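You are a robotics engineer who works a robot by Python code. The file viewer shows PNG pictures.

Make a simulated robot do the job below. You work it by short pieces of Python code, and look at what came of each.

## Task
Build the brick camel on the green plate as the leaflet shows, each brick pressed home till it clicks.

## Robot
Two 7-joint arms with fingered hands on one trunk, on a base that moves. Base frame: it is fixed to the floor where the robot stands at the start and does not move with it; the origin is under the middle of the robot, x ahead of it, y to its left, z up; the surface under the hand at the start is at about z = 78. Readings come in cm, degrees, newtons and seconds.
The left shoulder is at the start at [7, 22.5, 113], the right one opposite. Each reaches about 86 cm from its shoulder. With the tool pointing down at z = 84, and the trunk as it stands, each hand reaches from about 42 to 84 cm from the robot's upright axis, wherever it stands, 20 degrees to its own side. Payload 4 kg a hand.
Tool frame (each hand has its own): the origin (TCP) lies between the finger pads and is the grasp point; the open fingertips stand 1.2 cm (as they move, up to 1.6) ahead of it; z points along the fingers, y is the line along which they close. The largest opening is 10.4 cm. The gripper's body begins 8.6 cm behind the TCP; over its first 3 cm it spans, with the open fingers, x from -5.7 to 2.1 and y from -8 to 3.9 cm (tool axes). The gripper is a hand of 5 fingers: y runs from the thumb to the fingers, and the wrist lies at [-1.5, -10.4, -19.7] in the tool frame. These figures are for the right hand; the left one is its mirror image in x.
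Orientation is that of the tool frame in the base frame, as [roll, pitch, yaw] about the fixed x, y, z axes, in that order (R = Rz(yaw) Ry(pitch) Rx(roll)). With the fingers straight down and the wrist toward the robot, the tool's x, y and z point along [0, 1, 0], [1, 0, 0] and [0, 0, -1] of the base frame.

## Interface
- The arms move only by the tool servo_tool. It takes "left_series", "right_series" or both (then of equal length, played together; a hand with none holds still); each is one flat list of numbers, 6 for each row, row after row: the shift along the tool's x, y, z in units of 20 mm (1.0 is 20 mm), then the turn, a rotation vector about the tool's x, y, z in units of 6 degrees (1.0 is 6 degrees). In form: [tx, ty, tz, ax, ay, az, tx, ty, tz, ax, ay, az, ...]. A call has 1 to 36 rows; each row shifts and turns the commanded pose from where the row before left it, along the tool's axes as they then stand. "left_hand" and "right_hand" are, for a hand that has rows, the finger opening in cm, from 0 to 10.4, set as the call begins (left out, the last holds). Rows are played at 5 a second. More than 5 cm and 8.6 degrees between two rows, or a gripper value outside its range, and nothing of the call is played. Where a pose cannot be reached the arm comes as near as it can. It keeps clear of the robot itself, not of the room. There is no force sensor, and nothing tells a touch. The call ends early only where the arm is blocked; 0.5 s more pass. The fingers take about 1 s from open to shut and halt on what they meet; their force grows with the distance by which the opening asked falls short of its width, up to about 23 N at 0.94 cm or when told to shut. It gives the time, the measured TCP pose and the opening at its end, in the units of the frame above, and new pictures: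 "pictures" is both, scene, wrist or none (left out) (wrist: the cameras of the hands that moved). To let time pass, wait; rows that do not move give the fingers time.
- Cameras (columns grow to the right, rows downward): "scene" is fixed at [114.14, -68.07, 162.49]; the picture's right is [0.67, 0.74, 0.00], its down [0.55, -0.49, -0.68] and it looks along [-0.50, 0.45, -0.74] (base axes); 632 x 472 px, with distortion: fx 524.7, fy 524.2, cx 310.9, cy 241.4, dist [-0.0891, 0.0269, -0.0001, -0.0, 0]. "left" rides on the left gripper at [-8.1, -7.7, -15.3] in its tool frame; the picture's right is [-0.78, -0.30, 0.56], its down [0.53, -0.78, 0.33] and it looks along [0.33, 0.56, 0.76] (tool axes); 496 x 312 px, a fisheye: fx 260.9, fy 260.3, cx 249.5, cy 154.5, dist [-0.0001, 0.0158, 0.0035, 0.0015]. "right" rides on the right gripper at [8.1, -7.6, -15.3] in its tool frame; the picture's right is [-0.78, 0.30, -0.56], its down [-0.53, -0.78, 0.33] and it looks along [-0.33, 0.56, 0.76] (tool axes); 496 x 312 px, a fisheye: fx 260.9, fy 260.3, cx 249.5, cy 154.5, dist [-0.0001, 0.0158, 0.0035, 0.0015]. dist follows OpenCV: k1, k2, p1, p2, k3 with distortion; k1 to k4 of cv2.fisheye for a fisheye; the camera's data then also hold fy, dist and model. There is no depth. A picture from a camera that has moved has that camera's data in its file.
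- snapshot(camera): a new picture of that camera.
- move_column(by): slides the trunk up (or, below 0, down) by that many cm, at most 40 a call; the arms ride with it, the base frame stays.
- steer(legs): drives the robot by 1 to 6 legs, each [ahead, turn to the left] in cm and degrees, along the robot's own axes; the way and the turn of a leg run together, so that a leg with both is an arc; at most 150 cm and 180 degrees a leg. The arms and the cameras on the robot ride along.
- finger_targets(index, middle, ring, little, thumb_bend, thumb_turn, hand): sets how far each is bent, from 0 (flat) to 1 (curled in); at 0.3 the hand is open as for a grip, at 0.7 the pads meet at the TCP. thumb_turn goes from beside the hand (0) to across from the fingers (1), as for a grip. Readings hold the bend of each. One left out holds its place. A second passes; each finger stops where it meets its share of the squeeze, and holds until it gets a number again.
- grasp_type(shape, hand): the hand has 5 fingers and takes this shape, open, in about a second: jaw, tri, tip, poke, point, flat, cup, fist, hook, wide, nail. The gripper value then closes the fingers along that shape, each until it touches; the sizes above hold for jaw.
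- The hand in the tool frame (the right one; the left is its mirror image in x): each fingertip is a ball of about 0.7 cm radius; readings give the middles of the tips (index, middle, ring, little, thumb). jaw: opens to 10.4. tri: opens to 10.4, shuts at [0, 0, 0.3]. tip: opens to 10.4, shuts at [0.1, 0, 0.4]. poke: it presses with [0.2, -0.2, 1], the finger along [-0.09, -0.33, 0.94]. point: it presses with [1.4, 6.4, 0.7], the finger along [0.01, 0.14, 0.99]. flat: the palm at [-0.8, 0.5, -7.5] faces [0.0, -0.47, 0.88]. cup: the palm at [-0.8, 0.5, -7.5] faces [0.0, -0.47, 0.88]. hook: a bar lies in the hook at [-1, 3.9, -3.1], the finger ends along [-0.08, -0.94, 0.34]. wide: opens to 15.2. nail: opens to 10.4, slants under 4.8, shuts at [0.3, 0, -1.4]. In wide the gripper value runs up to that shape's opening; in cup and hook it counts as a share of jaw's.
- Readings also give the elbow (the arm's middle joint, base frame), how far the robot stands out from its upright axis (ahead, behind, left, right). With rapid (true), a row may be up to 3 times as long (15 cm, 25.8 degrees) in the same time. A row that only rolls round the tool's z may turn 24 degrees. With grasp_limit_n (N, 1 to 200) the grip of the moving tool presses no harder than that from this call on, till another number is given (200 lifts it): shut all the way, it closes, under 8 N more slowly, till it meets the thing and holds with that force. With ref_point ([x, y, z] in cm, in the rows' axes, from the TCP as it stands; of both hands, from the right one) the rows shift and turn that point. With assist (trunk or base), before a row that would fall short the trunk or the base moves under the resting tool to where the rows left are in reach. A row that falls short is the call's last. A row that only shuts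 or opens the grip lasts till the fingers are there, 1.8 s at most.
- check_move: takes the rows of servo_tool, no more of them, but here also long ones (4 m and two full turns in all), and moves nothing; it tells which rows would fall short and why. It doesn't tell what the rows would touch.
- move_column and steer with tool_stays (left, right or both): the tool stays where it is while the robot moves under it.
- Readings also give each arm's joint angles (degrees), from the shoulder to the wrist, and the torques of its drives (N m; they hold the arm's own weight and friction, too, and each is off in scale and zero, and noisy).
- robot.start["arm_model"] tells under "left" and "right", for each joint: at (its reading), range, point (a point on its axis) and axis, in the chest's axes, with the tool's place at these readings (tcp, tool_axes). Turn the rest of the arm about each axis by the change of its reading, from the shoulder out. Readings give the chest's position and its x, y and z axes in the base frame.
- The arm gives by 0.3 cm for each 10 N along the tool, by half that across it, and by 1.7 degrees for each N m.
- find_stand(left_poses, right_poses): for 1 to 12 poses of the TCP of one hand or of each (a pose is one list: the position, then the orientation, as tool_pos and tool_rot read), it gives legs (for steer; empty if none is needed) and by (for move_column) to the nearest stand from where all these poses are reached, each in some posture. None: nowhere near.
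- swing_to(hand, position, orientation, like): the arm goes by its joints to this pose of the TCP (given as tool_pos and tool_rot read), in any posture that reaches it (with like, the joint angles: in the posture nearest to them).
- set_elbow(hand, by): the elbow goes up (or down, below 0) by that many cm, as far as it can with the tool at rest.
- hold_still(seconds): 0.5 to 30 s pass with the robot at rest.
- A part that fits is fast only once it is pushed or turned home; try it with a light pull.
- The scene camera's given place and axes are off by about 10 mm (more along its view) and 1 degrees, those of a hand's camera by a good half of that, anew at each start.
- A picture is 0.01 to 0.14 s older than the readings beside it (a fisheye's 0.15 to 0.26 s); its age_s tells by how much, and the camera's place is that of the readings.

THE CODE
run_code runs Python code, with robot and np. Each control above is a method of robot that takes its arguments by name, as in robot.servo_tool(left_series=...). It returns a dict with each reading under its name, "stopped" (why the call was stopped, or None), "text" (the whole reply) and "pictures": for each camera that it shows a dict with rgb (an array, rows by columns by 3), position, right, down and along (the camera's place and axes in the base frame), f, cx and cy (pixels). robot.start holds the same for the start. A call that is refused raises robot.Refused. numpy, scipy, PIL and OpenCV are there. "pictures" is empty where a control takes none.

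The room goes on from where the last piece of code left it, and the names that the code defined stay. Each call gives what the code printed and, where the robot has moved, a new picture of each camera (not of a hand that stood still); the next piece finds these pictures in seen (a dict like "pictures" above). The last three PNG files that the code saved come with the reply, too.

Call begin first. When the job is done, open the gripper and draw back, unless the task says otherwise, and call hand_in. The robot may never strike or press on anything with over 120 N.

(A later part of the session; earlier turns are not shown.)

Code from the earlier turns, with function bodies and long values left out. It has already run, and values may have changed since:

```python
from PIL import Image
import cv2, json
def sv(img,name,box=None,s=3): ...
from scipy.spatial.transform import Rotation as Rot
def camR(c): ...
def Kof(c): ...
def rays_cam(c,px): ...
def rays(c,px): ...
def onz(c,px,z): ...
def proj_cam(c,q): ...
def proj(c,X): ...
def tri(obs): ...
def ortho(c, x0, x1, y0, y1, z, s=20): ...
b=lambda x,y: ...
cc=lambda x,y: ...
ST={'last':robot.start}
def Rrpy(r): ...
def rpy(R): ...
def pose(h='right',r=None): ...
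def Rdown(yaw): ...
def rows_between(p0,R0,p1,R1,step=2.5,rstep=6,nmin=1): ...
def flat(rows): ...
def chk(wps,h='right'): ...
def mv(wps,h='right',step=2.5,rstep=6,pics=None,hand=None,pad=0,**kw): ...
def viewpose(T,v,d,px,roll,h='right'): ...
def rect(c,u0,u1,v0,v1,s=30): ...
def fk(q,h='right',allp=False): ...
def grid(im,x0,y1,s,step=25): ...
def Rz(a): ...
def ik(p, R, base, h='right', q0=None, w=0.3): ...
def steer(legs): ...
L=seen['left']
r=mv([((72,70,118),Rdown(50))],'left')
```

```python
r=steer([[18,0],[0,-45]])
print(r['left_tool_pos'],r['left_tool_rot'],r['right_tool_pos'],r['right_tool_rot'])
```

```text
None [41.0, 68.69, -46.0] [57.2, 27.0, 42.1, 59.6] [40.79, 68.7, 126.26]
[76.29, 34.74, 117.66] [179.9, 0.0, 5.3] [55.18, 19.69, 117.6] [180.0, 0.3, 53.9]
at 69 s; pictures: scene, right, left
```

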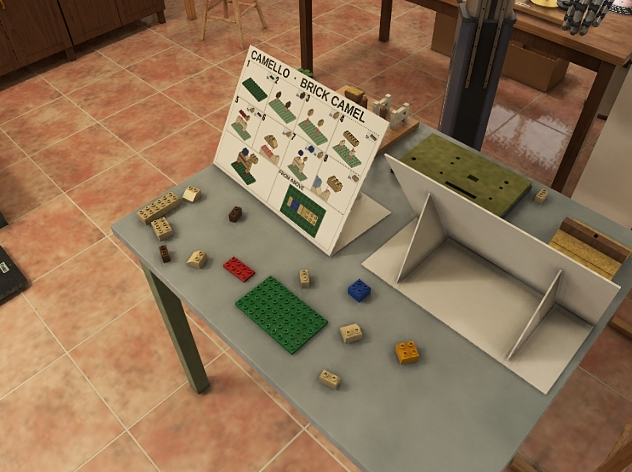

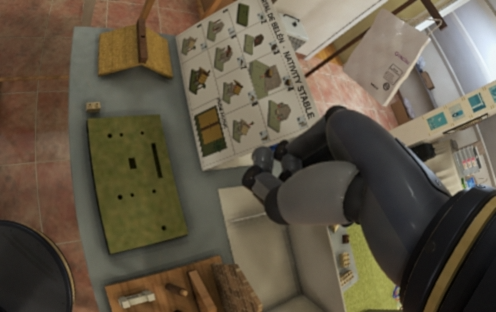

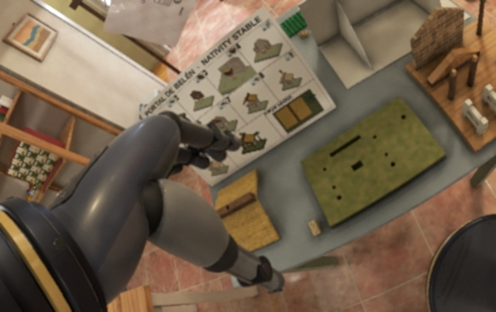

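```python
def grip(w,h='right',n=1,pics=None,**kw):
    a={h+'_series':[0.0]*6*n,h+'_hand':w}
    if pics: a['pictures']=pics
    r=robot.servo_tool(**a,**kw); ST['last']=r; return r
FT={}
for sh in ('jaw','tri','nail','tip'):
    r=robot.grasp_type(shape=sh,hand='left')
    for w in (6,4.5,3.2,1.6):
        r=grip(w,'left',n=2)
        FT[sh,w]=np.array(r['left_fingertips'])
        print(sh,w,r['left_gripper_width'],r['left_fingertips'],r['left_bend'])
```

```text
jaw 6 6.08 [[-0.59, 3.72, 0.36], [1.13, 3.73, 0.45], [2.64, 3.78, -0.02], [4.31, 3.88, -1.26], [-0.06, -3.74, 0.28]] [0.47, 0.47, 0.47, 0.48, 0.46, 1.0]
jaw 4.5 4.51 [[-0.61, 2.93, 0.4], [1.02, 2.85, 0.39], [2.74, 3.05, -0.04], [4.31, 3.16, -1.31], [-0.04, -3.14, 0.33]] [0.53, 0.53, 0.52, 0.53, 0.53, 1.0]
jaw 3.2 3.31 [[-0.63, 2.31, 0.39], [1.11, 2.3, 0.4], [2.63, 2.39, -0.07], [4.23, 2.53, -1.35], [0.07, -2.27, 0.26]] [0.58, 0.58, 0.57, 0.58, 0.58, 1.0]
jaw 1.6 1.58 [[-0.61, 1.52, 0.37], [1.14, 1.53, 0.35], [2.75, 1.63, -0.11], [4.17, 1.82, -1.33], [0.01, -1.59, 0.34]] [0.64, 0.64, 0.64, 0.64, 0.64, 1.0]
tri 6 5.94 [[-0.92, 3.63, 0.36], [0.96, 3.69, 0.47], [2.52, -0.69, -5.5], [3.74, -0.85, -6.09], [-0.03, -3.74, 0.33]] [0.47, 0.47, 0.95, 0.96, 0.47, 1.0]
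tri 4.5 4.59 [[-0.95, 2.8, 0.34], [0.86, 2.87, 0.35], [2.52, -0.69, -5.5], [3.74, -0.85, -6.09], [-0.05, -3.1, 0.35]] [0.53, 0.53, 0.95, 0.96, 0.51, 1.0]
tri 3.2 3.14 [[-0.92, 2.23, 0.36], [0.99, 2.36, 0.41], [2.52, -0.69, -5.5], [3.64, -0.86, -6.18], [-0.01, -2.32, 0.21]] [0.58, 0.58, 0.95, 0.96, 0.58, 1.0]
tri 1.6 1.54 [[-0.75, 1.48, 0.41], [0.92, 1.5, 0.31], [2.52, -0.69, -5.5], [3.78, -0.86, -6.09], [-0.07, -1.58, 0.32]] [0.64, 0.64, 0.95, 0.96, 0.64, 1.0]
nail 6 6.01 [[-0.01, 3.72, -0.56], [0.85, -0.4, -4.7], [2.52, -0.69, -5.5], [3.78, -0.86, -6.09], [0.11, -3.73, -0.65]] [0.5, 0.93, 0.95, 0.96, 0.38, 1.0]
nail 4.5 4.42 [[-0.11, 2.85, -1.39], [0.85, -0.4, -4.7], [2.52, -0.69, -5.5], [3.62, -0.8, -6.2], [-0.06, -2.98, -1.51]] [0.62, 0.93, 0.95, 0.96, 0.4, 1.0]
nail 3.2 3.08 [[-0.16, 2.31, -1.29], [0.85, -0.4, -4.7], [2.52, -0.69, -5.5], [3.67, -0.88, -6.13], [-0.18, -2.43, -1.51]] [0.7, 0.93, 0.95, 0.96, 0.5, 1.0]
nail 1.6 1.64 [[-0.29, 1.47, -1.29], [0.85, -0.4, -4.7], [2.48, -0.7, -5.57], [3.6, -0.82, -6.13], [-0.15, -1.59, -1.45]] [0.73, 0.93, 0.95, 0.96, 0.5, 1.0]
tip 6 6.04 [[0.01, 3.69, 0.39], [0.85, -0.4, -4.7], [2.44, -0.69, -5.54], [3.55, -0.73, -6.14], [0.02, -3.81, 0.28]] [0.47, 0.93, 0.95, 0.96, 0.47, 1.0]
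tip 4.5 4.52 [[0.09, 3.02, 0.37], [0.85, -0.4, -4.7], [2.44, -0.69, -5.54], [3.57, -0.82, -6.14], [0.02, -3.08, 0.28]] [0.52, 0.93, 0.95, 0.96, 0.53, 1.0]
tip 3.2 2.88 [[0.02, 2.23, 0.39], [0.85, -0.4, -4.7], [2.44, -0.69, -5.54], [3.57, -0.82, -6.14], [-0.04, -2.29, 0.29]] [0.57, 0.93, 0.95, 0.96, 0.59, 1.0]
tip 1.6 1.46 [[-0.12, 1.41, 0.48], [0.85, -0.4, -4.7], [2.43, -0.74, -5.68], [3.57, -0.82, -6.14], [0.04, -1.57, 0.36]] [0.64, 0.93, 0.95, 0.96, 0.64, 1.0]
at 95 s; pictures: scene, left
```

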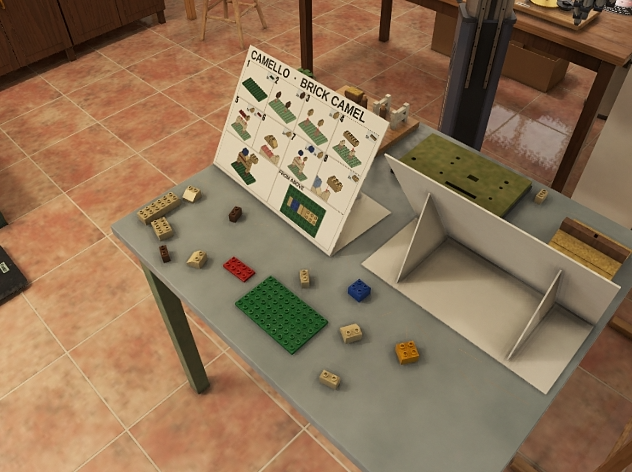

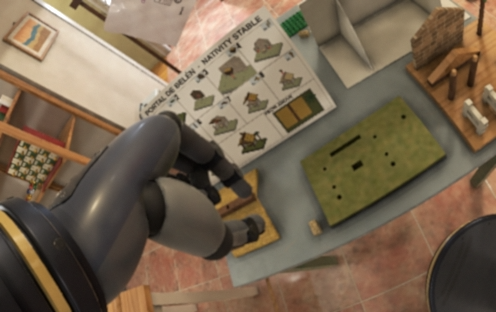

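```python
r=grip(5.5,'left')
V=[]
for p,yaw in [((80,33,100),0),((84,38,90),0),((88,38,92),-25),((83,30.5,88),0)]:
    r=mv([(p,Rdown(yaw))],'left',pics='wrist',pad=2); V.append(r['pictures']['left']); print(r['left_joint angles'],r['left_elbow'])
def crop(c,X,half=30,s=8):
    u=np.round(proj(c,X)[0]).astype(int); x0,y0=u[0]-half,u[1]-half
    im=Image.fromarray(c['rgb']).crop((x0,y0,x0+2*half,y0+2*half)).resize((2*half*s,2*half*s),Image.BICUBIC)
    return np.array(im),(x0,y0)
cs=[crop(c,[83.3,30.2,80.5],40,6) for c in V]; print([c[1] for c in cs])
Image.fromarray(np.vstack([np.hstack([cs[0][0],cs[1][0]]),np.hstack([cs[2][0],cs[3][0]])])).save('a.png')
```

```text
[55.5, 30.2, -58.2, 106.9, 52.0, -74.2, 19.5] [89.95, 72.18, 110.47]
[43.4, 39.2, -59.3, 104.6, 48.9, -59.1, 11.3] [89.16, 79.0, 107.52]
[52.1, 40.1, -59.8, 91.2, 79.9, -60.7, -31.0] [90.99, 78.04, 110.68]
[48.4, 26.9, -63.3, 89.7, 47.3, -57.0, 10.5] [87.43, 71.91, 106.89]
[(np.int64(261), np.int64(180)), (np.int64(241), np.int64(118)), (np.int64(246), np.int64(114)), (np.int64(249), np.int64(176))]
at 102 s; pictures: scene, left, a.png
```

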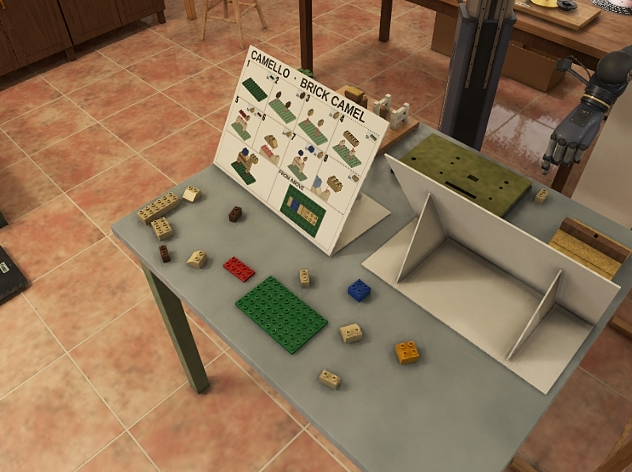

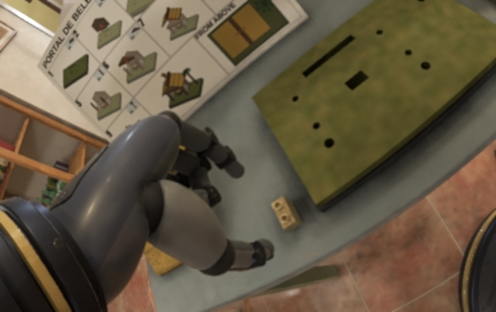

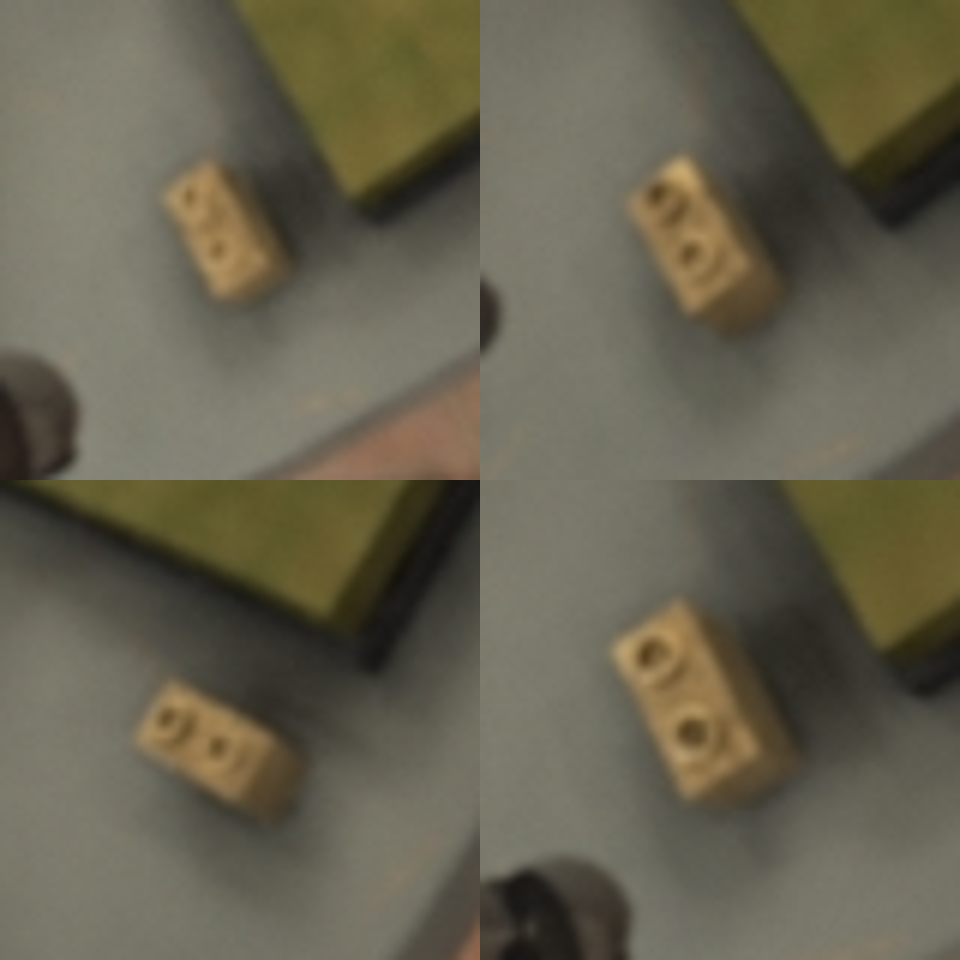

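```python
def cp(i,x,y,s=6,W=480): return (cs[i][1][0]+(x%W+.5)/s-.5,cs[i][1][1]+(y%W+.5)/s-.5)
s1=[(190,196),(657,195),(168,718),(652,655)]; s2=[(217,250),(690,254),(217,747),(692,733)]
c1=[(162,190),(627,203),(133,738),(610,652)]; c2=[(212,158),(686,153),(172,680),(683,598)]
for n,s in (('s1',s1),('s2',s2),('c1',c1),('c2',c2)):
    X=tri([(V[i],cp(i,*s[i])) for i in range(4)]); print(n,X,[ (proj(V[i],X)[0]-cp(i,*s[i])).round(1) for i in range(4)])
r=ST['last']; p,R=pose('left')
tips=np.array(r['left_fingertips'])@R.T+p
im,(x0,y0)=crop(V[3],p,80,6); im=im.copy()
for t in tips[[0,4]]:
    u=(proj(V[3],t)[0]-[x0,y0]+.5)*6; rad=0.7/np.linalg.norm(t-V[3]['position'])*261*6
    cv2.circle(im,tuple(u.astype(int).tolist()),int(rad),(0,255,0),1)
Image.fromarray(im).save('a.png')
```

```text
s1 [84.11 28.53 80.53] [array([ 0.1, -0.2]), array([0.2, 0.8]), array([ 0.1, -0.4]), array([-0.6, -0.2])]
s2 [83.98 30.09 80.57] [array([ 0.1, -0.3]), array([0.1, 0.6]), array([ 0.6, -0.3]), array([-1. , -0.2])]
c1 [84.9  27.93 80.19] [array([-0.2,  0.1]), array([-0.2,  0.2]), array([ 0.7, -0.1]), array([-0.3, -0.5])]
c2 [83.37 27.74 80.09] [array([-0.1, -0.4]), array([-0.1,  0.7]), array([ 0.4, -0.4]), array([-0.4,  0. ])]
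at 102 s; pictures: a.png
```

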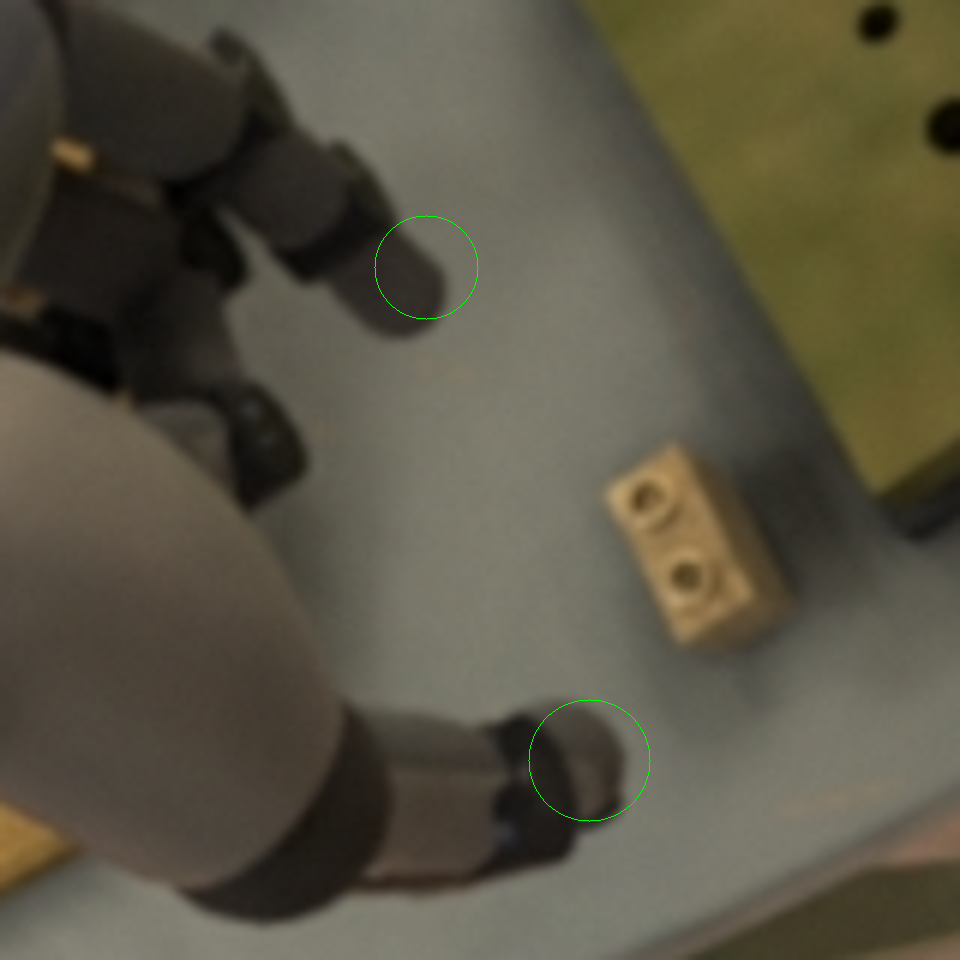

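```python
r=mv([((83.8,29.4,84),Rdown(5))],'left',step=1.5,pad=1)
r=mv([((83.8,29.4,80.4),Rdown(5))],'left',step=1,pics='both',pad=2)
print(pose('left')[0],r['left_fingertips'])
p,R=pose('left')
a,_=crop(r['pictures']['left'],p,60,6)
b_,_=crop(r['pictures']['scene'],p,36,10)
Image.fromarray(np.hstack([a,b_])).save('a.png')
```

```text
err [-0.04 -0.27 -0.02] [ 0.12 -0.19  0.1 ]
[83.76 29.13 80.38] [[-0.06, 3.36, 0.39], [0.78, -0.48, -4.66], [2.47, -0.72, -5.47], [3.57, -0.82, -6.14], [0.0, -3.58, 0.25]]
at 105 s; pictures: scene, left, a.png
```

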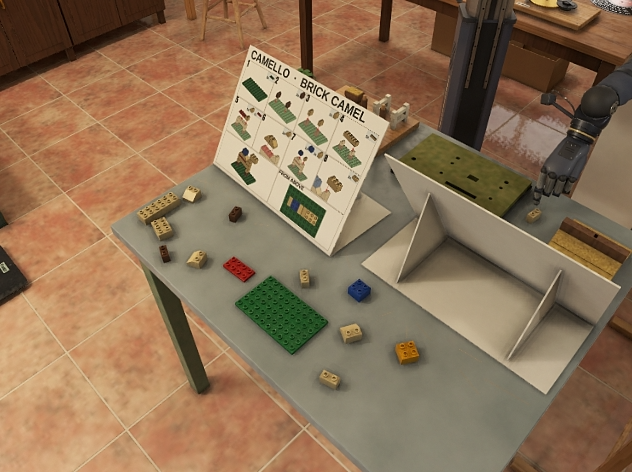

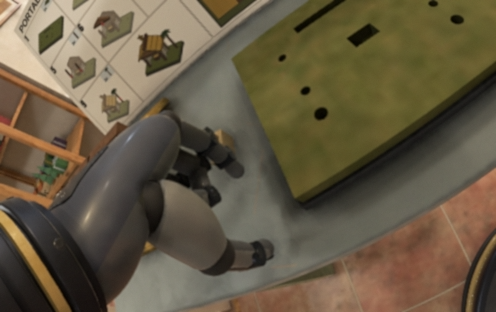

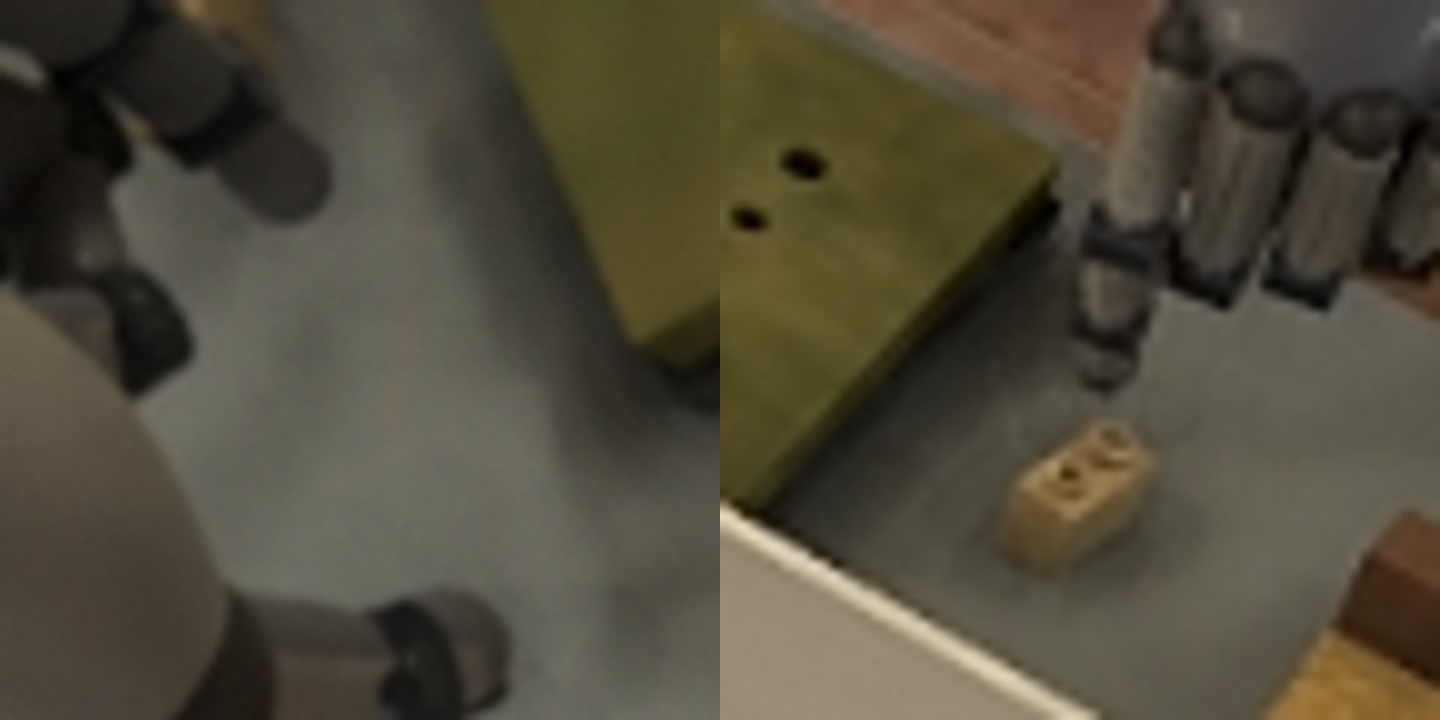

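```python
print(r['left_joint torques'],r['left_bend'])
Sn=r['pictures']['scene']
print(onz(Sn,[(535.5,211.5),(542.5,193)],82))
r=mv([((83.8,29.2,90),Rdown(5))],'left',step=2,pad=1)
V=[]
for p,yaw in [((84,32,91),0),((86,31,91),-25),((84,26,89),-10)]:
    r=mv([(p,Rdown(yaw))],'left',pics='wrist',pad=2); V.append(r['pictures']['left'])
cs=[crop(c,[85,23,80.5],40,6) for c in V]
Image.fromarray(np.hstack([c[0] for c in cs])).save('a.png')
```

```text
[15.32, -0.2, 5.01, 4.06, -0.15, 0.93, 0.15] [0.49, 0.93, 0.95, 0.96, 0.5, 1.0]
[[86.19 24.81 82.  ]
 [83.96 31.56 82.  ]]
  err [0.14 0.17 0.14] [ 0.1  -0.02  0.1 ]
at 111 s; pictures: scene, left, a.png
```

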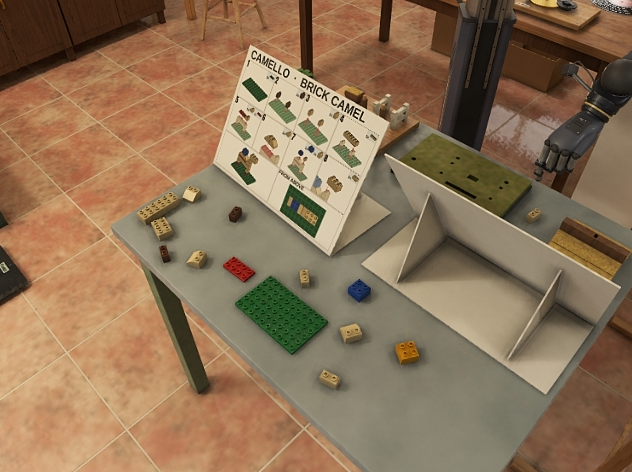

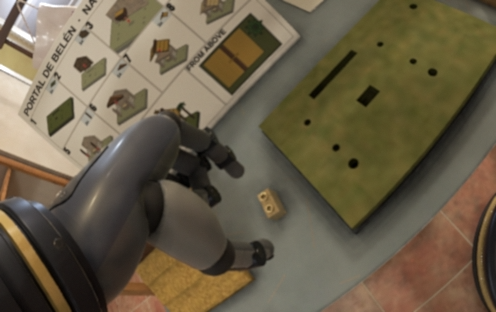

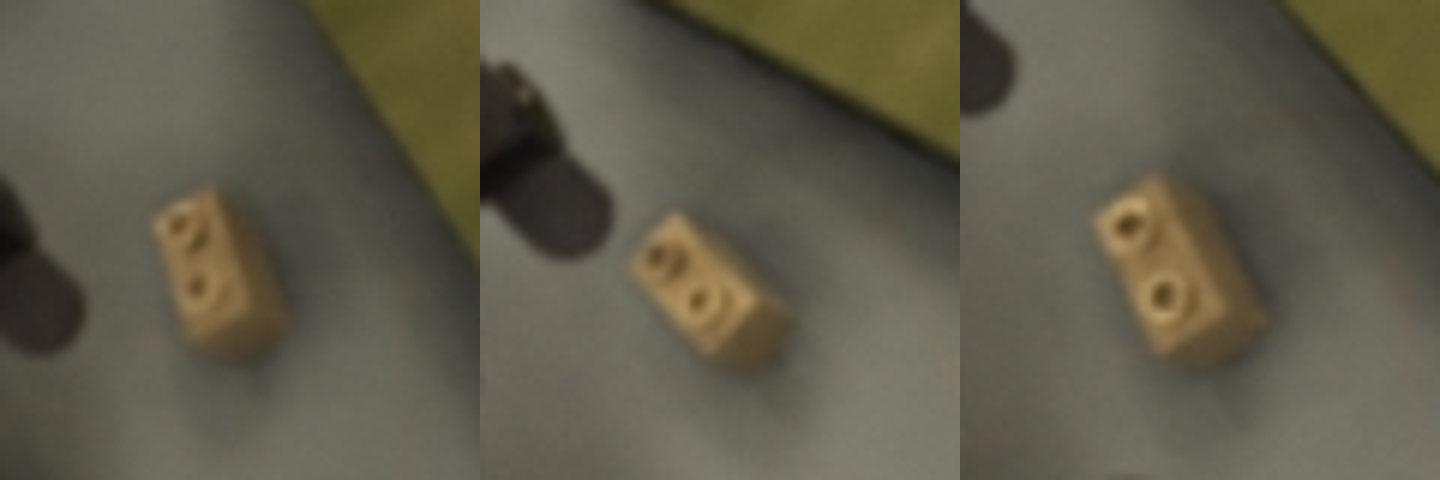

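```python
s1=[(179,225),(659,257),(1129,224)]; s2=[(197,286),(699,299),(1163,295)]
c1=[(150,218),(627,265),(1092,218)]; c2=[(214,184),(677,210),(1160,173)]
Xs={}
for n,s in (('s1',s1),('s2',s2),('c1',c1),('c2',c2)):
    X=tri([(V[i],cp(i,*s[i])) for i in range(3)]); Xs[n]=X; print(n,X,[ (proj(V[i],X)[0]-cp(i,*s[i])).round(1) for i in range(3)])
d=Xs['s2']-Xs['s1']; yw=np.degrees(np.arctan2(d[1],d[0]))-90; d=Xs['c1']-Xs['c2']; print(yw,np.degrees(np.arctan2(d[1],d[0])))
C=(Xs['s1']+Xs['s2'])/2+Rdown(yw)@np.array([-0.27,-0.1,0]); print(C)
r=grip(7,'left')
ims=[]
for z in (86,84,82.5):
    r=mv([((C[0],C[1],z),Rdown(yw))],'left',step=1.5,pics='both',pad=2)
    p,R=pose('left')
    ims.append(np.vstack([crop(r['pictures']['left'],p,60,4)[0],crop(r['pictures']['scene'],p,30,8)[0]]))
Image.fromarray(np.hstack(ims)).save('a.png')
```

```text
s1 [86.2  21.49 80.07] [array([ 0.6, -0.1]), array([-0.4, -0.1]), array([-0.2,  0.4])]
s2 [86.25 23.19 80.35] [array([ 0.4, -0.1]), array([-0.2, -0.1]), array([-0.3,  0.3])]
c1 [86.83 20.8  79.91] [array([ 0.5, -0.2]), array([-0.5, -0.1]), array([-0.1,  0.5])]
c2 [85.22 20.95 79.83] [array([ 0.4, -0. ]), array([-0.4, -0.1]), array([-0. ,  0.3])]
-1.4536618178758118 -5.552340505515153
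[85.96 22.45 80.21]
at 115 s; pictures: scene, left, a.png
```

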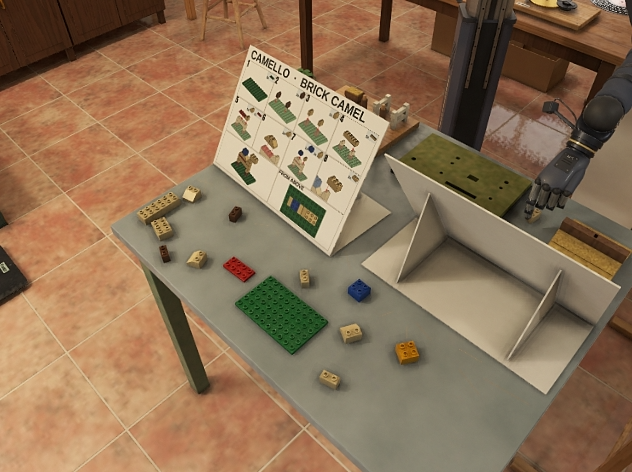

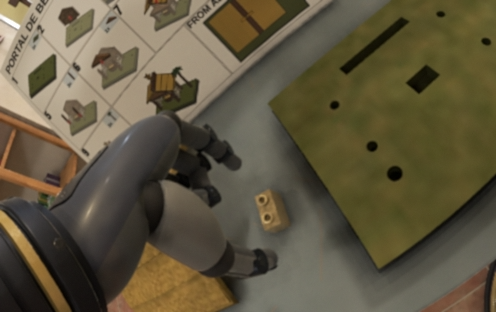

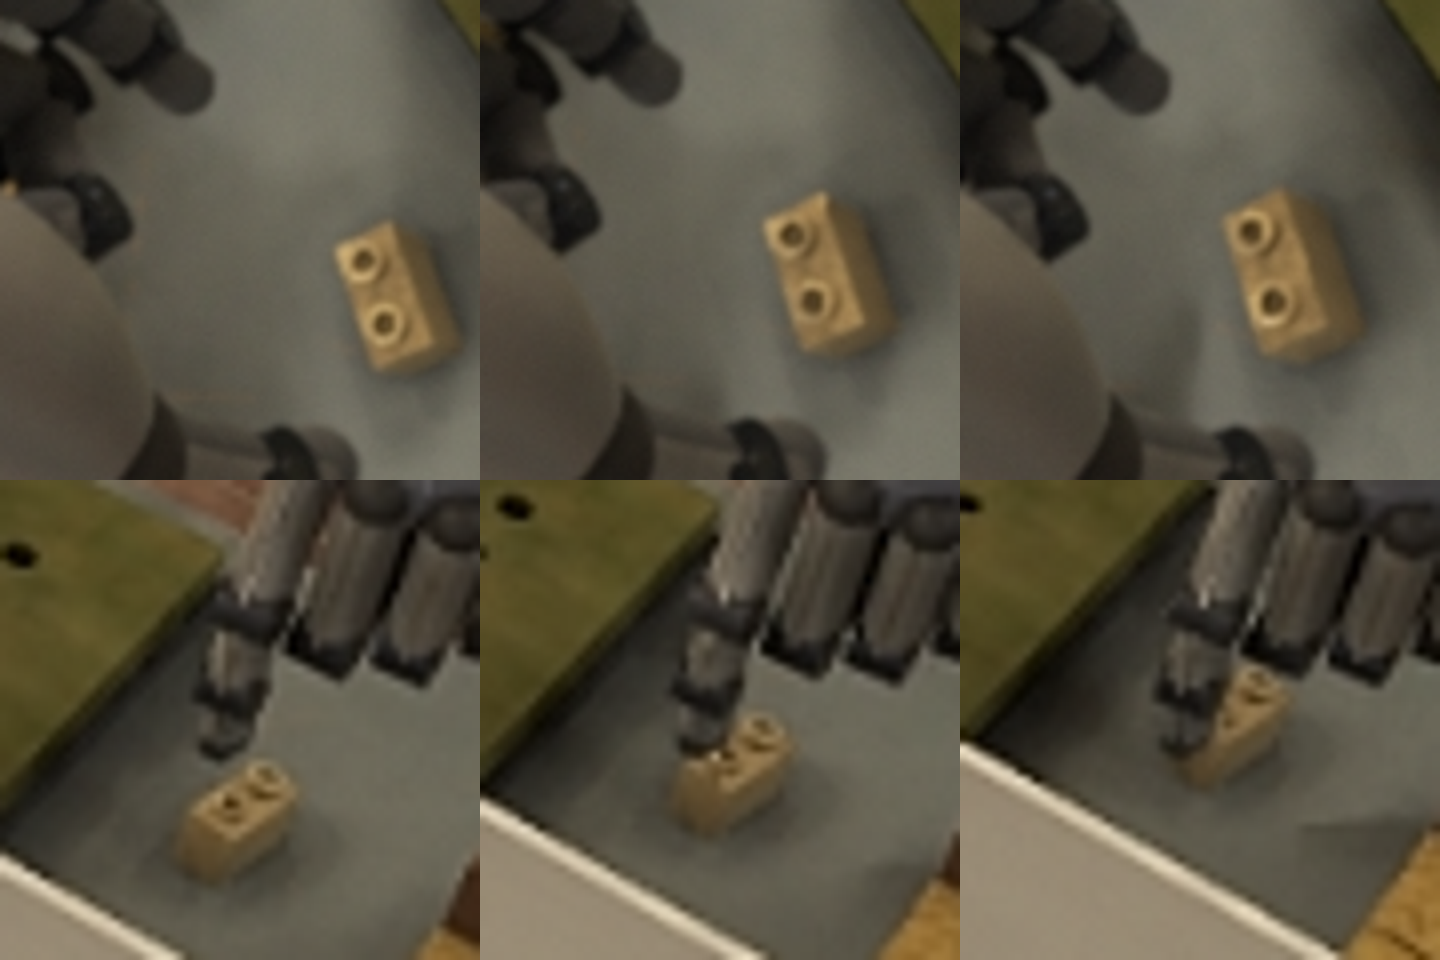

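```python
ims=[]
for z in (81,79.7):
    r=mv([((C[0],C[1],z),Rdown(-3))],'left',step=0.8,pics='both',pad=2)
    p,R=pose('left'); print(p)
    ims.append(np.vstack([crop(r['pictures']['left'],p,60,4)[0],crop(r['pictures']['scene'],p,30,8)[0]]))
Image.fromarray(np.hstack(ims)).save('a.png')
```

```text
[85.88 22.5  81.1 ]
[85.98 22.6  79.65]
at 116 s; pictures: scene, left, a.png
```

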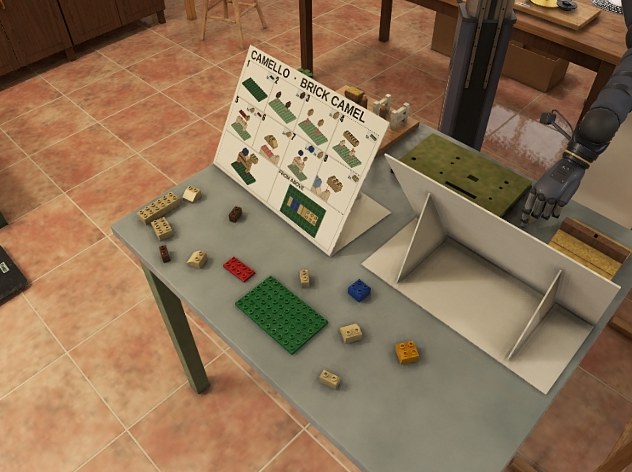

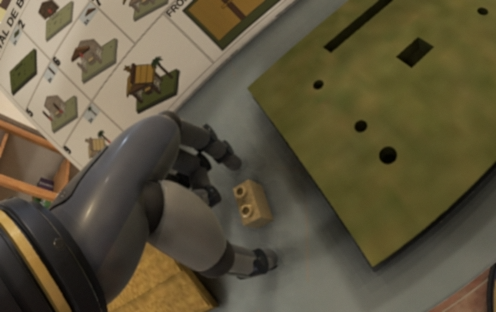

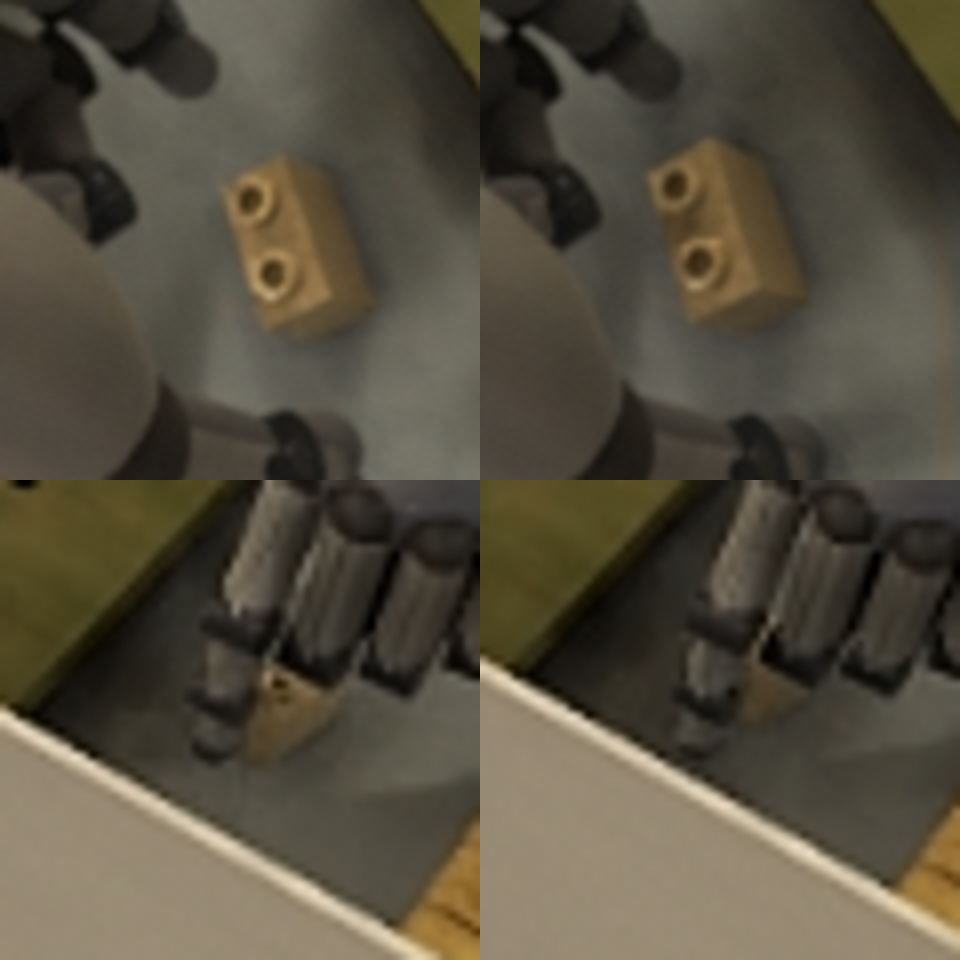

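```python
ims=[]
r=grip(4.2,'left',n=2)
r=grip(0,'left',n=5,pics='both',grasp_limit_n=10); print(r['left_gripper_width'],r['left_fingertips'])
p,R=pose('left')
ims.append(np.vstack([crop(r['pictures']['left'],p,60,4)[0],crop(r['pictures']['scene'],p,30,8)[0]]))
r=mv([(p+[0,0,4],R)],'left',step=0.8,pics='both',pad=2); print(r['left_gripper_width'],r['left_fingertips'])
p,R=pose('left')
ims.append(np.vstack([crop(r['pictures']['left'],p,60,4)[0],crop(r['pictures']['scene'],p,30,8)[0]]))
Image.fromarray(np.hstack(ims)).save('a.png')
```

```text
2.69 [[0.05, 1.85, 0.39], [0.88, -0.31, -5.56], [2.47, -0.64, -6.36], [3.54, -0.65, -6.84], [0.04, -2.21, 0.27]]
  err [ 0.17 -0.11 -0.18] [0. 0. 0.]
2.69 [[0.05, 1.85, 0.39], [0.93, -0.35, -5.92], [2.45, -0.46, -6.5], [3.75, -0.68, -7.01], [-0.11, -2.17, 0.29]]
at 121 s; pictures: scene, left, a.png
```

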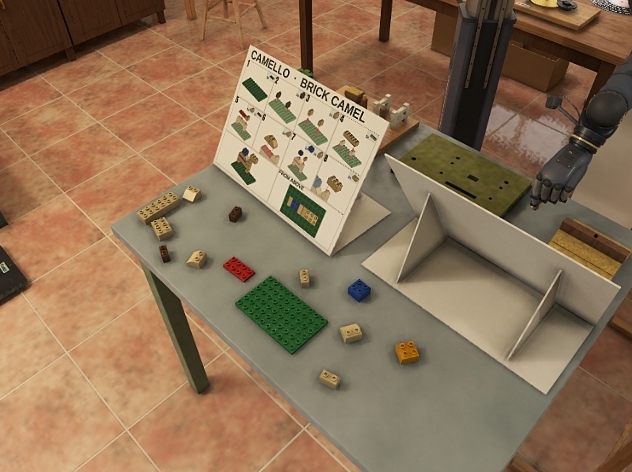

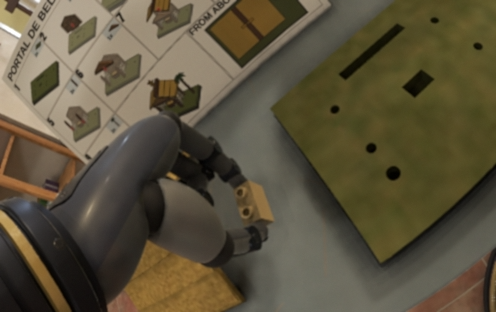

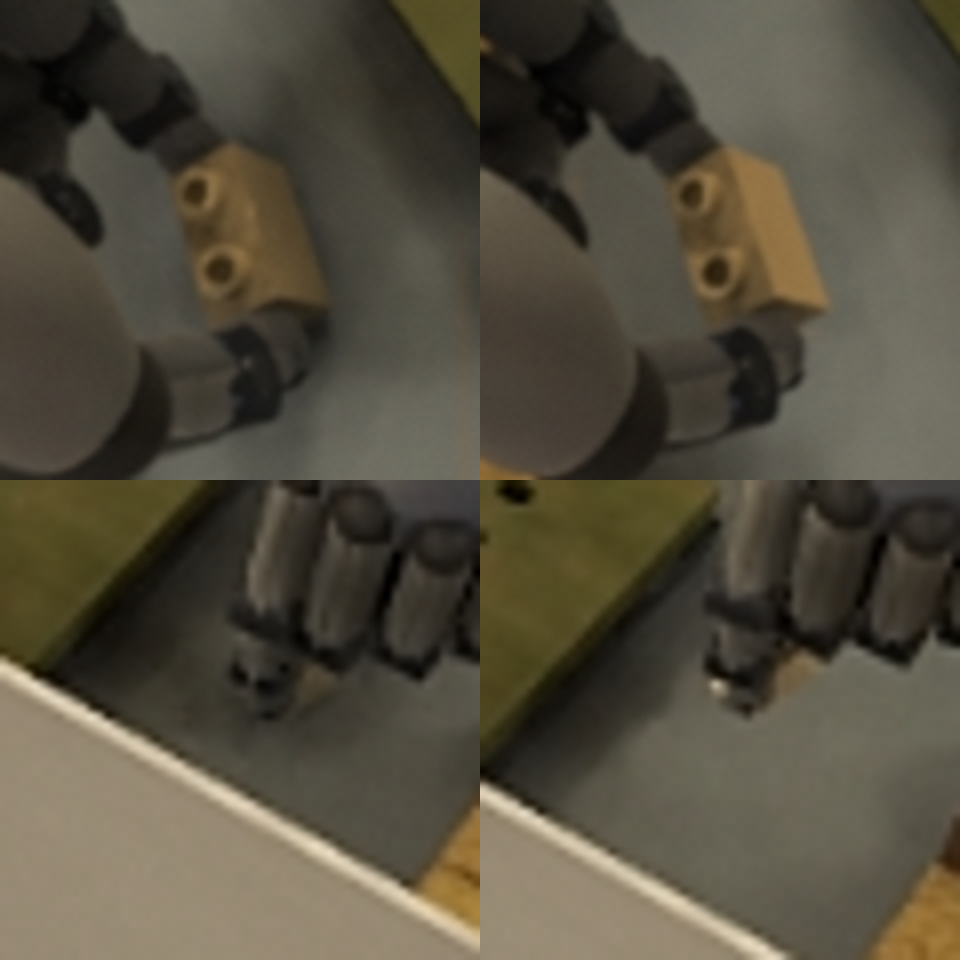

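```python
r=mv([((84,27,95),Rdown(0)),((75.5,33,118),Rdown(5))],'left',step=2.5); print(r['left_gripper_width'],r['left_elbow'],r['stands out'])
r=steer([[0,45]])
if not r['stopped']:
    r=steer([[-58,0]])
print(r['left_gripper_width'])
```

```text
err [-0.18  0.19  0.21] [-0.3  -0.03 -0.3 ]
2.69 [90.76, 64.74, 120.63] [55.2, 27.0, 40.7, 59.7]
None [40.61, 68.38, -1.4] [55.3, 27.0, 40.7, 59.8] [40.71, 68.54, 126.14]
None [-16.66, 70.31, -2.1] [55.4, 27.0, 40.7, 59.7] [-16.41, 70.3, 126.3]
2.72
at 131 s; pictures: scene, right, left
```

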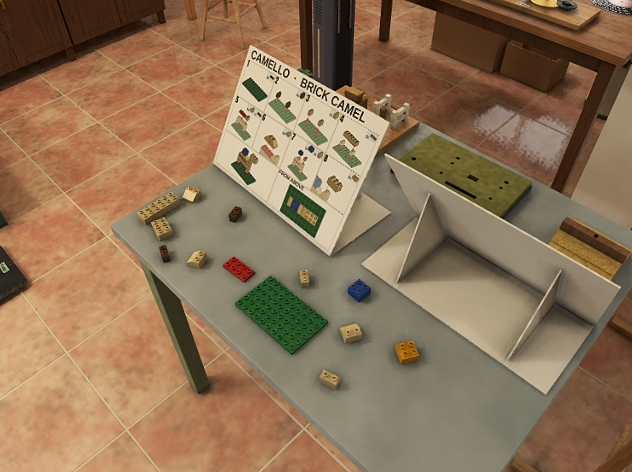

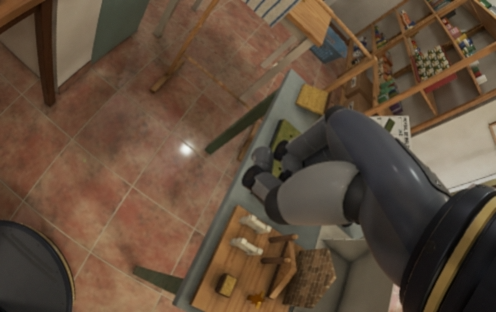

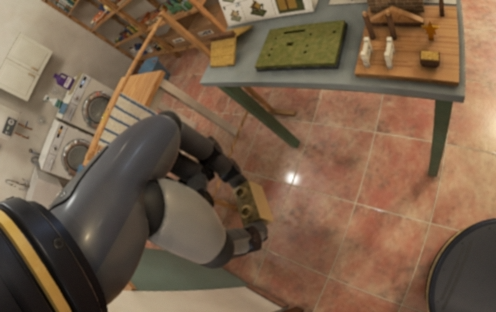

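```python
r=steer([[0,-87]])
if not r['stopped']:
    hd=r['robot x, y, heading'][2]
    r=steer([[85,0]])
print(r['left_gripper_width'])
```

```text
None [-16.41, 70.5, -88.1] [55.3, 27.0, 40.7, 59.6] [-16.48, 70.28, 126.29]
None [-13.91, -14.79, -88.9] [55.5, 27.0, 40.7, 59.7] [-14.02, -14.97, 126.26]
2.72
at 140 s; pictures: scene, right, left
```

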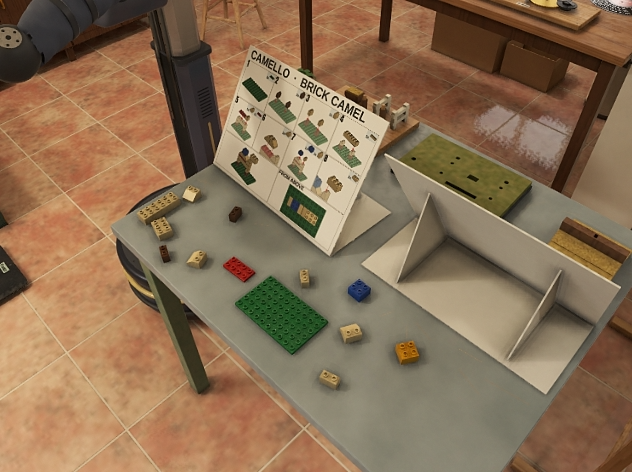

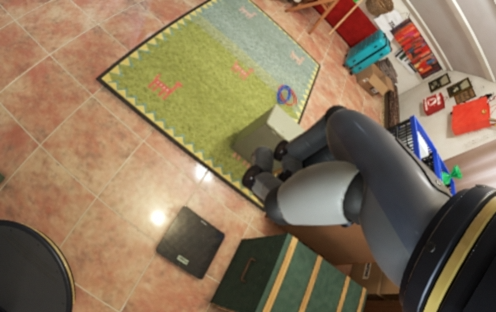

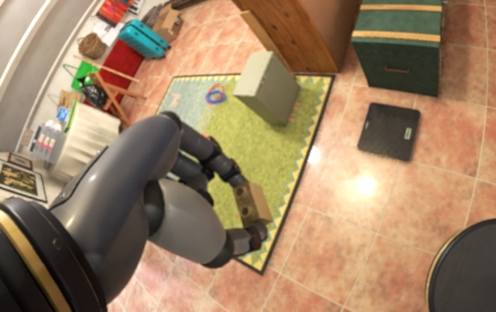

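```python
r=steer([[72,0],[0,88.5]])
if not r['stopped']:
    r=steer([[64,0]])
if not r['stopped']:
    r=steer([[0,91-r['robot x, y, heading'][2]]])
print(r['text'])
```

```text
None [-12.88, -86.76, -2.2] [55.3, 27.0, 40.6, 59.7] [-12.77, -86.8, 126.37]
None [50.29, -88.46, -1.7] [55.4, 27.0, 40.7, 59.7] [50.65, -88.79, 126.18]
None [50.55, -88.88, 91.9] [55.3, 27.0, 40.6, 59.7] [50.52, -88.73, 126.2]
t: 155.8
left_tool_pos: [48.98, -39.18, 118.15]
left_tool_rot: [-180.0, -0.2, 142.6]
left_gripper_width: 2.61
left_shape: tip
left_bend: [0.61, 1.0, 1.0, 1.0, 0.59, 1.0]
left_fingertips: [[0.02, 1.73, 0.44], [0.93, -0.35, -5.92], [2.47, -0.37, -6.5], [3.75, -0.68, -7.01], [-0.09, -2.2, 0.23]]
left_joint angles: [77.6, 21.9, -53.5, 109.9, 63.8, -95.0, 36.2]
left_joint torques: [16.35, 0.71, 5.92, 0.7, -0.34, 0.64, 0.12]
left_elbow: [16.19, -51.94, 120.69]
right_tool_pos: [73.08, -42.85, 117.59]
right_tool_rot: [-180.0, 0.2, -168.6]
right_gripper_width: 0.0
right_shape: fist
right_bend: [1.0, 1.0, 1.0, 1.0, 0.85, 0.84]
right_fingertips: [[0.58, -0.55, -5.81], [-0.97, -0.66, -5.6], [-2.45, -1.01, -6.14], [-3.66, -1.03, -6.67], [1.99, 1.76, -1.86]]
right_joint angles: [-45.7, 111.8, 64.1, 130.3, 82.6, -68.9, 53.9]
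right_joint torques: [8.67, 5.83, 6.29, -4.78, -0.47, 0.62, 0.07]
right_elbow: [102.24, -69.83, 135.3]
trunk travel left (down, up): [-75.7, 18.3]
robot x, y, heading: [50.55, -88.88, 91.9]
stands out: [55.3, 27.0, 40.6, 59.7]
chest position: [50.52, -88.73, 126.2]
chest axes: [[-0.0288, 0.9996, 0.0], [-0.9996, -0.0288, 0.0005], [0.0005, 0.0001, 1.0]]
at 156 s; pictures: scene, right, left
```

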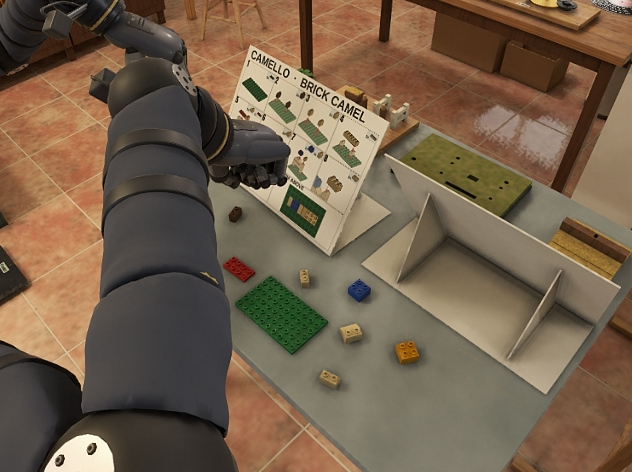

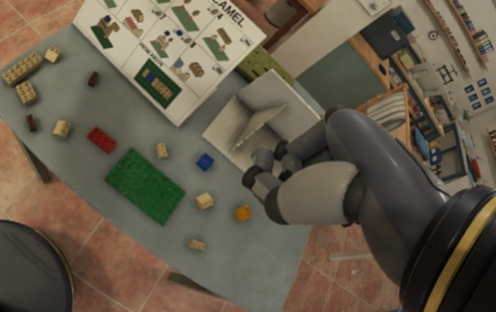

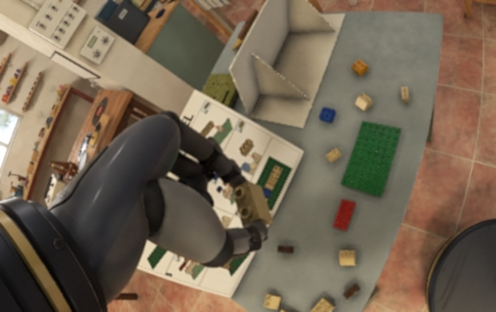

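```python
r=mv([((46,-30,95),Rdown(125)),((46,-28,84),Rdown(125))],'left',step=2.5,pad=1); print(r['left_joint angles'])
r=mv([((46,-28,80.2),Rdown(125))],'left',step=0.8,pad=2,pics='wrist'); print(pose('left')[0])
sv(r['pictures']['left']['rgb'],'a.png',(150,100,350,300),4)
```

```text
[50.9, 19.2, -63.3, 68.4, 63.8, -50.5, -19.5]
[ 46.02 -28.01  80.13]
at 161 s; pictures: scene, left, a.png
```

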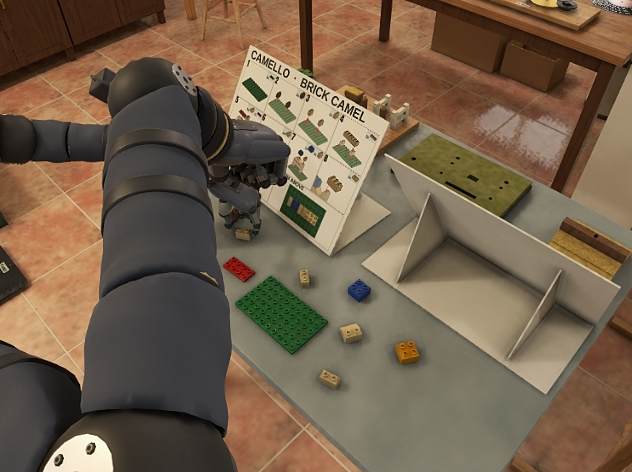

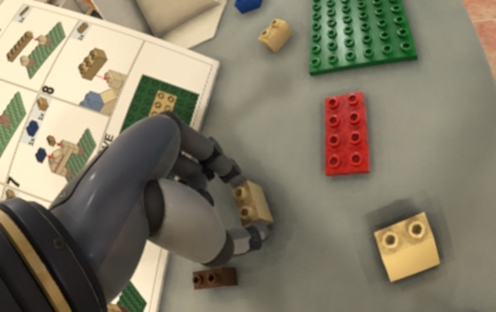

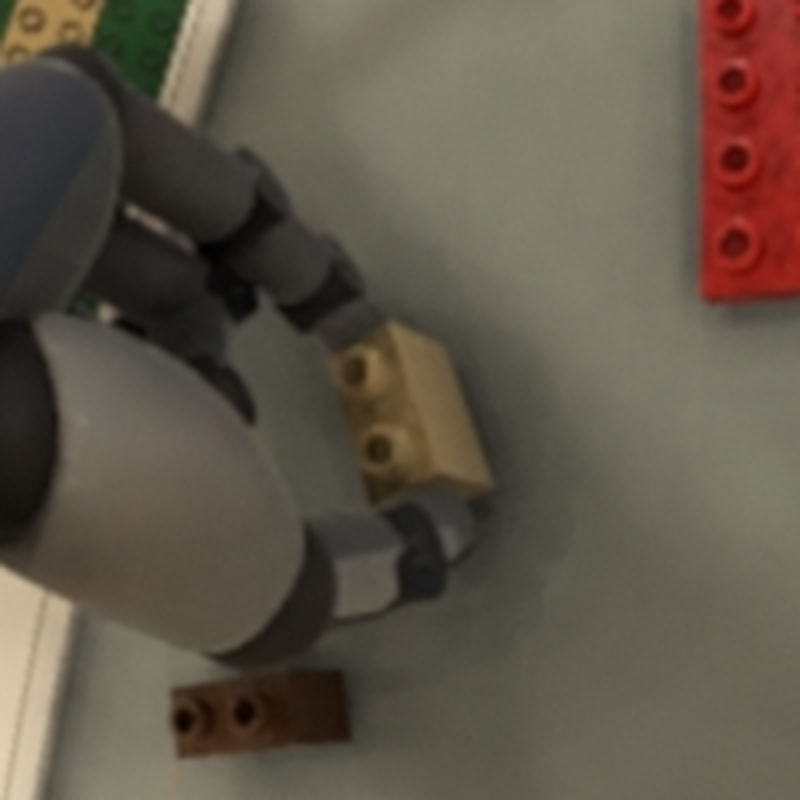

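```python
def rel(d,h='right',n=1,rot=(0,0,0),pad=0,pics=None,hand=None,**kw):
    # shift d (cm, base axes) and turn rot (deg rotvec, base axes) of the commanded pose
    p,R=pose(h); rv=R.T@np.array(rot,float); rows=[]
    for i in range(n):
        rows.append(list(R.T@np.array(d,float)/n/2)+list(rv/n/6)); R=R@Rot.from_rotvec(np.radians(rv)/n).as_matrix()
    a={h+'_series':flat(rows+[[0]*6]*pad)}
    if pics: a['pictures']=pics
    if hand is not None: a[h+'_hand']=hand
    r=robot.servo_tool(**a,**kw); ST['last']=r
    if r['stopped']: print('STOPPED',r['stopped'])
    return r
r=rel([0,0,-0.55],'left',n=2,pad=1); print(pose('left')[0])
r=grip(5.5,'left',n=4)
r=rel([0,0,10],'left',n=7,pad=1,pics='wrist')
r=robot.grasp_type(shape='tri',hand='right'); ST['last']=r
r=robot.grasp_type(shape='tri',hand='left'); ST['last']=r
r=mv([((46,-34,96),Rdown(150))],'left',pics='wrist',pad=2)
sv(r['pictures']['left']['rgb'],'a.png',None,3)
```

```text
[ 46.02 -27.94  79.54]
  err [-0.17  0.06  0.19] [0.06 0.31 0.2 ]
at 169 s; pictures: scene, right, left, a.png
```

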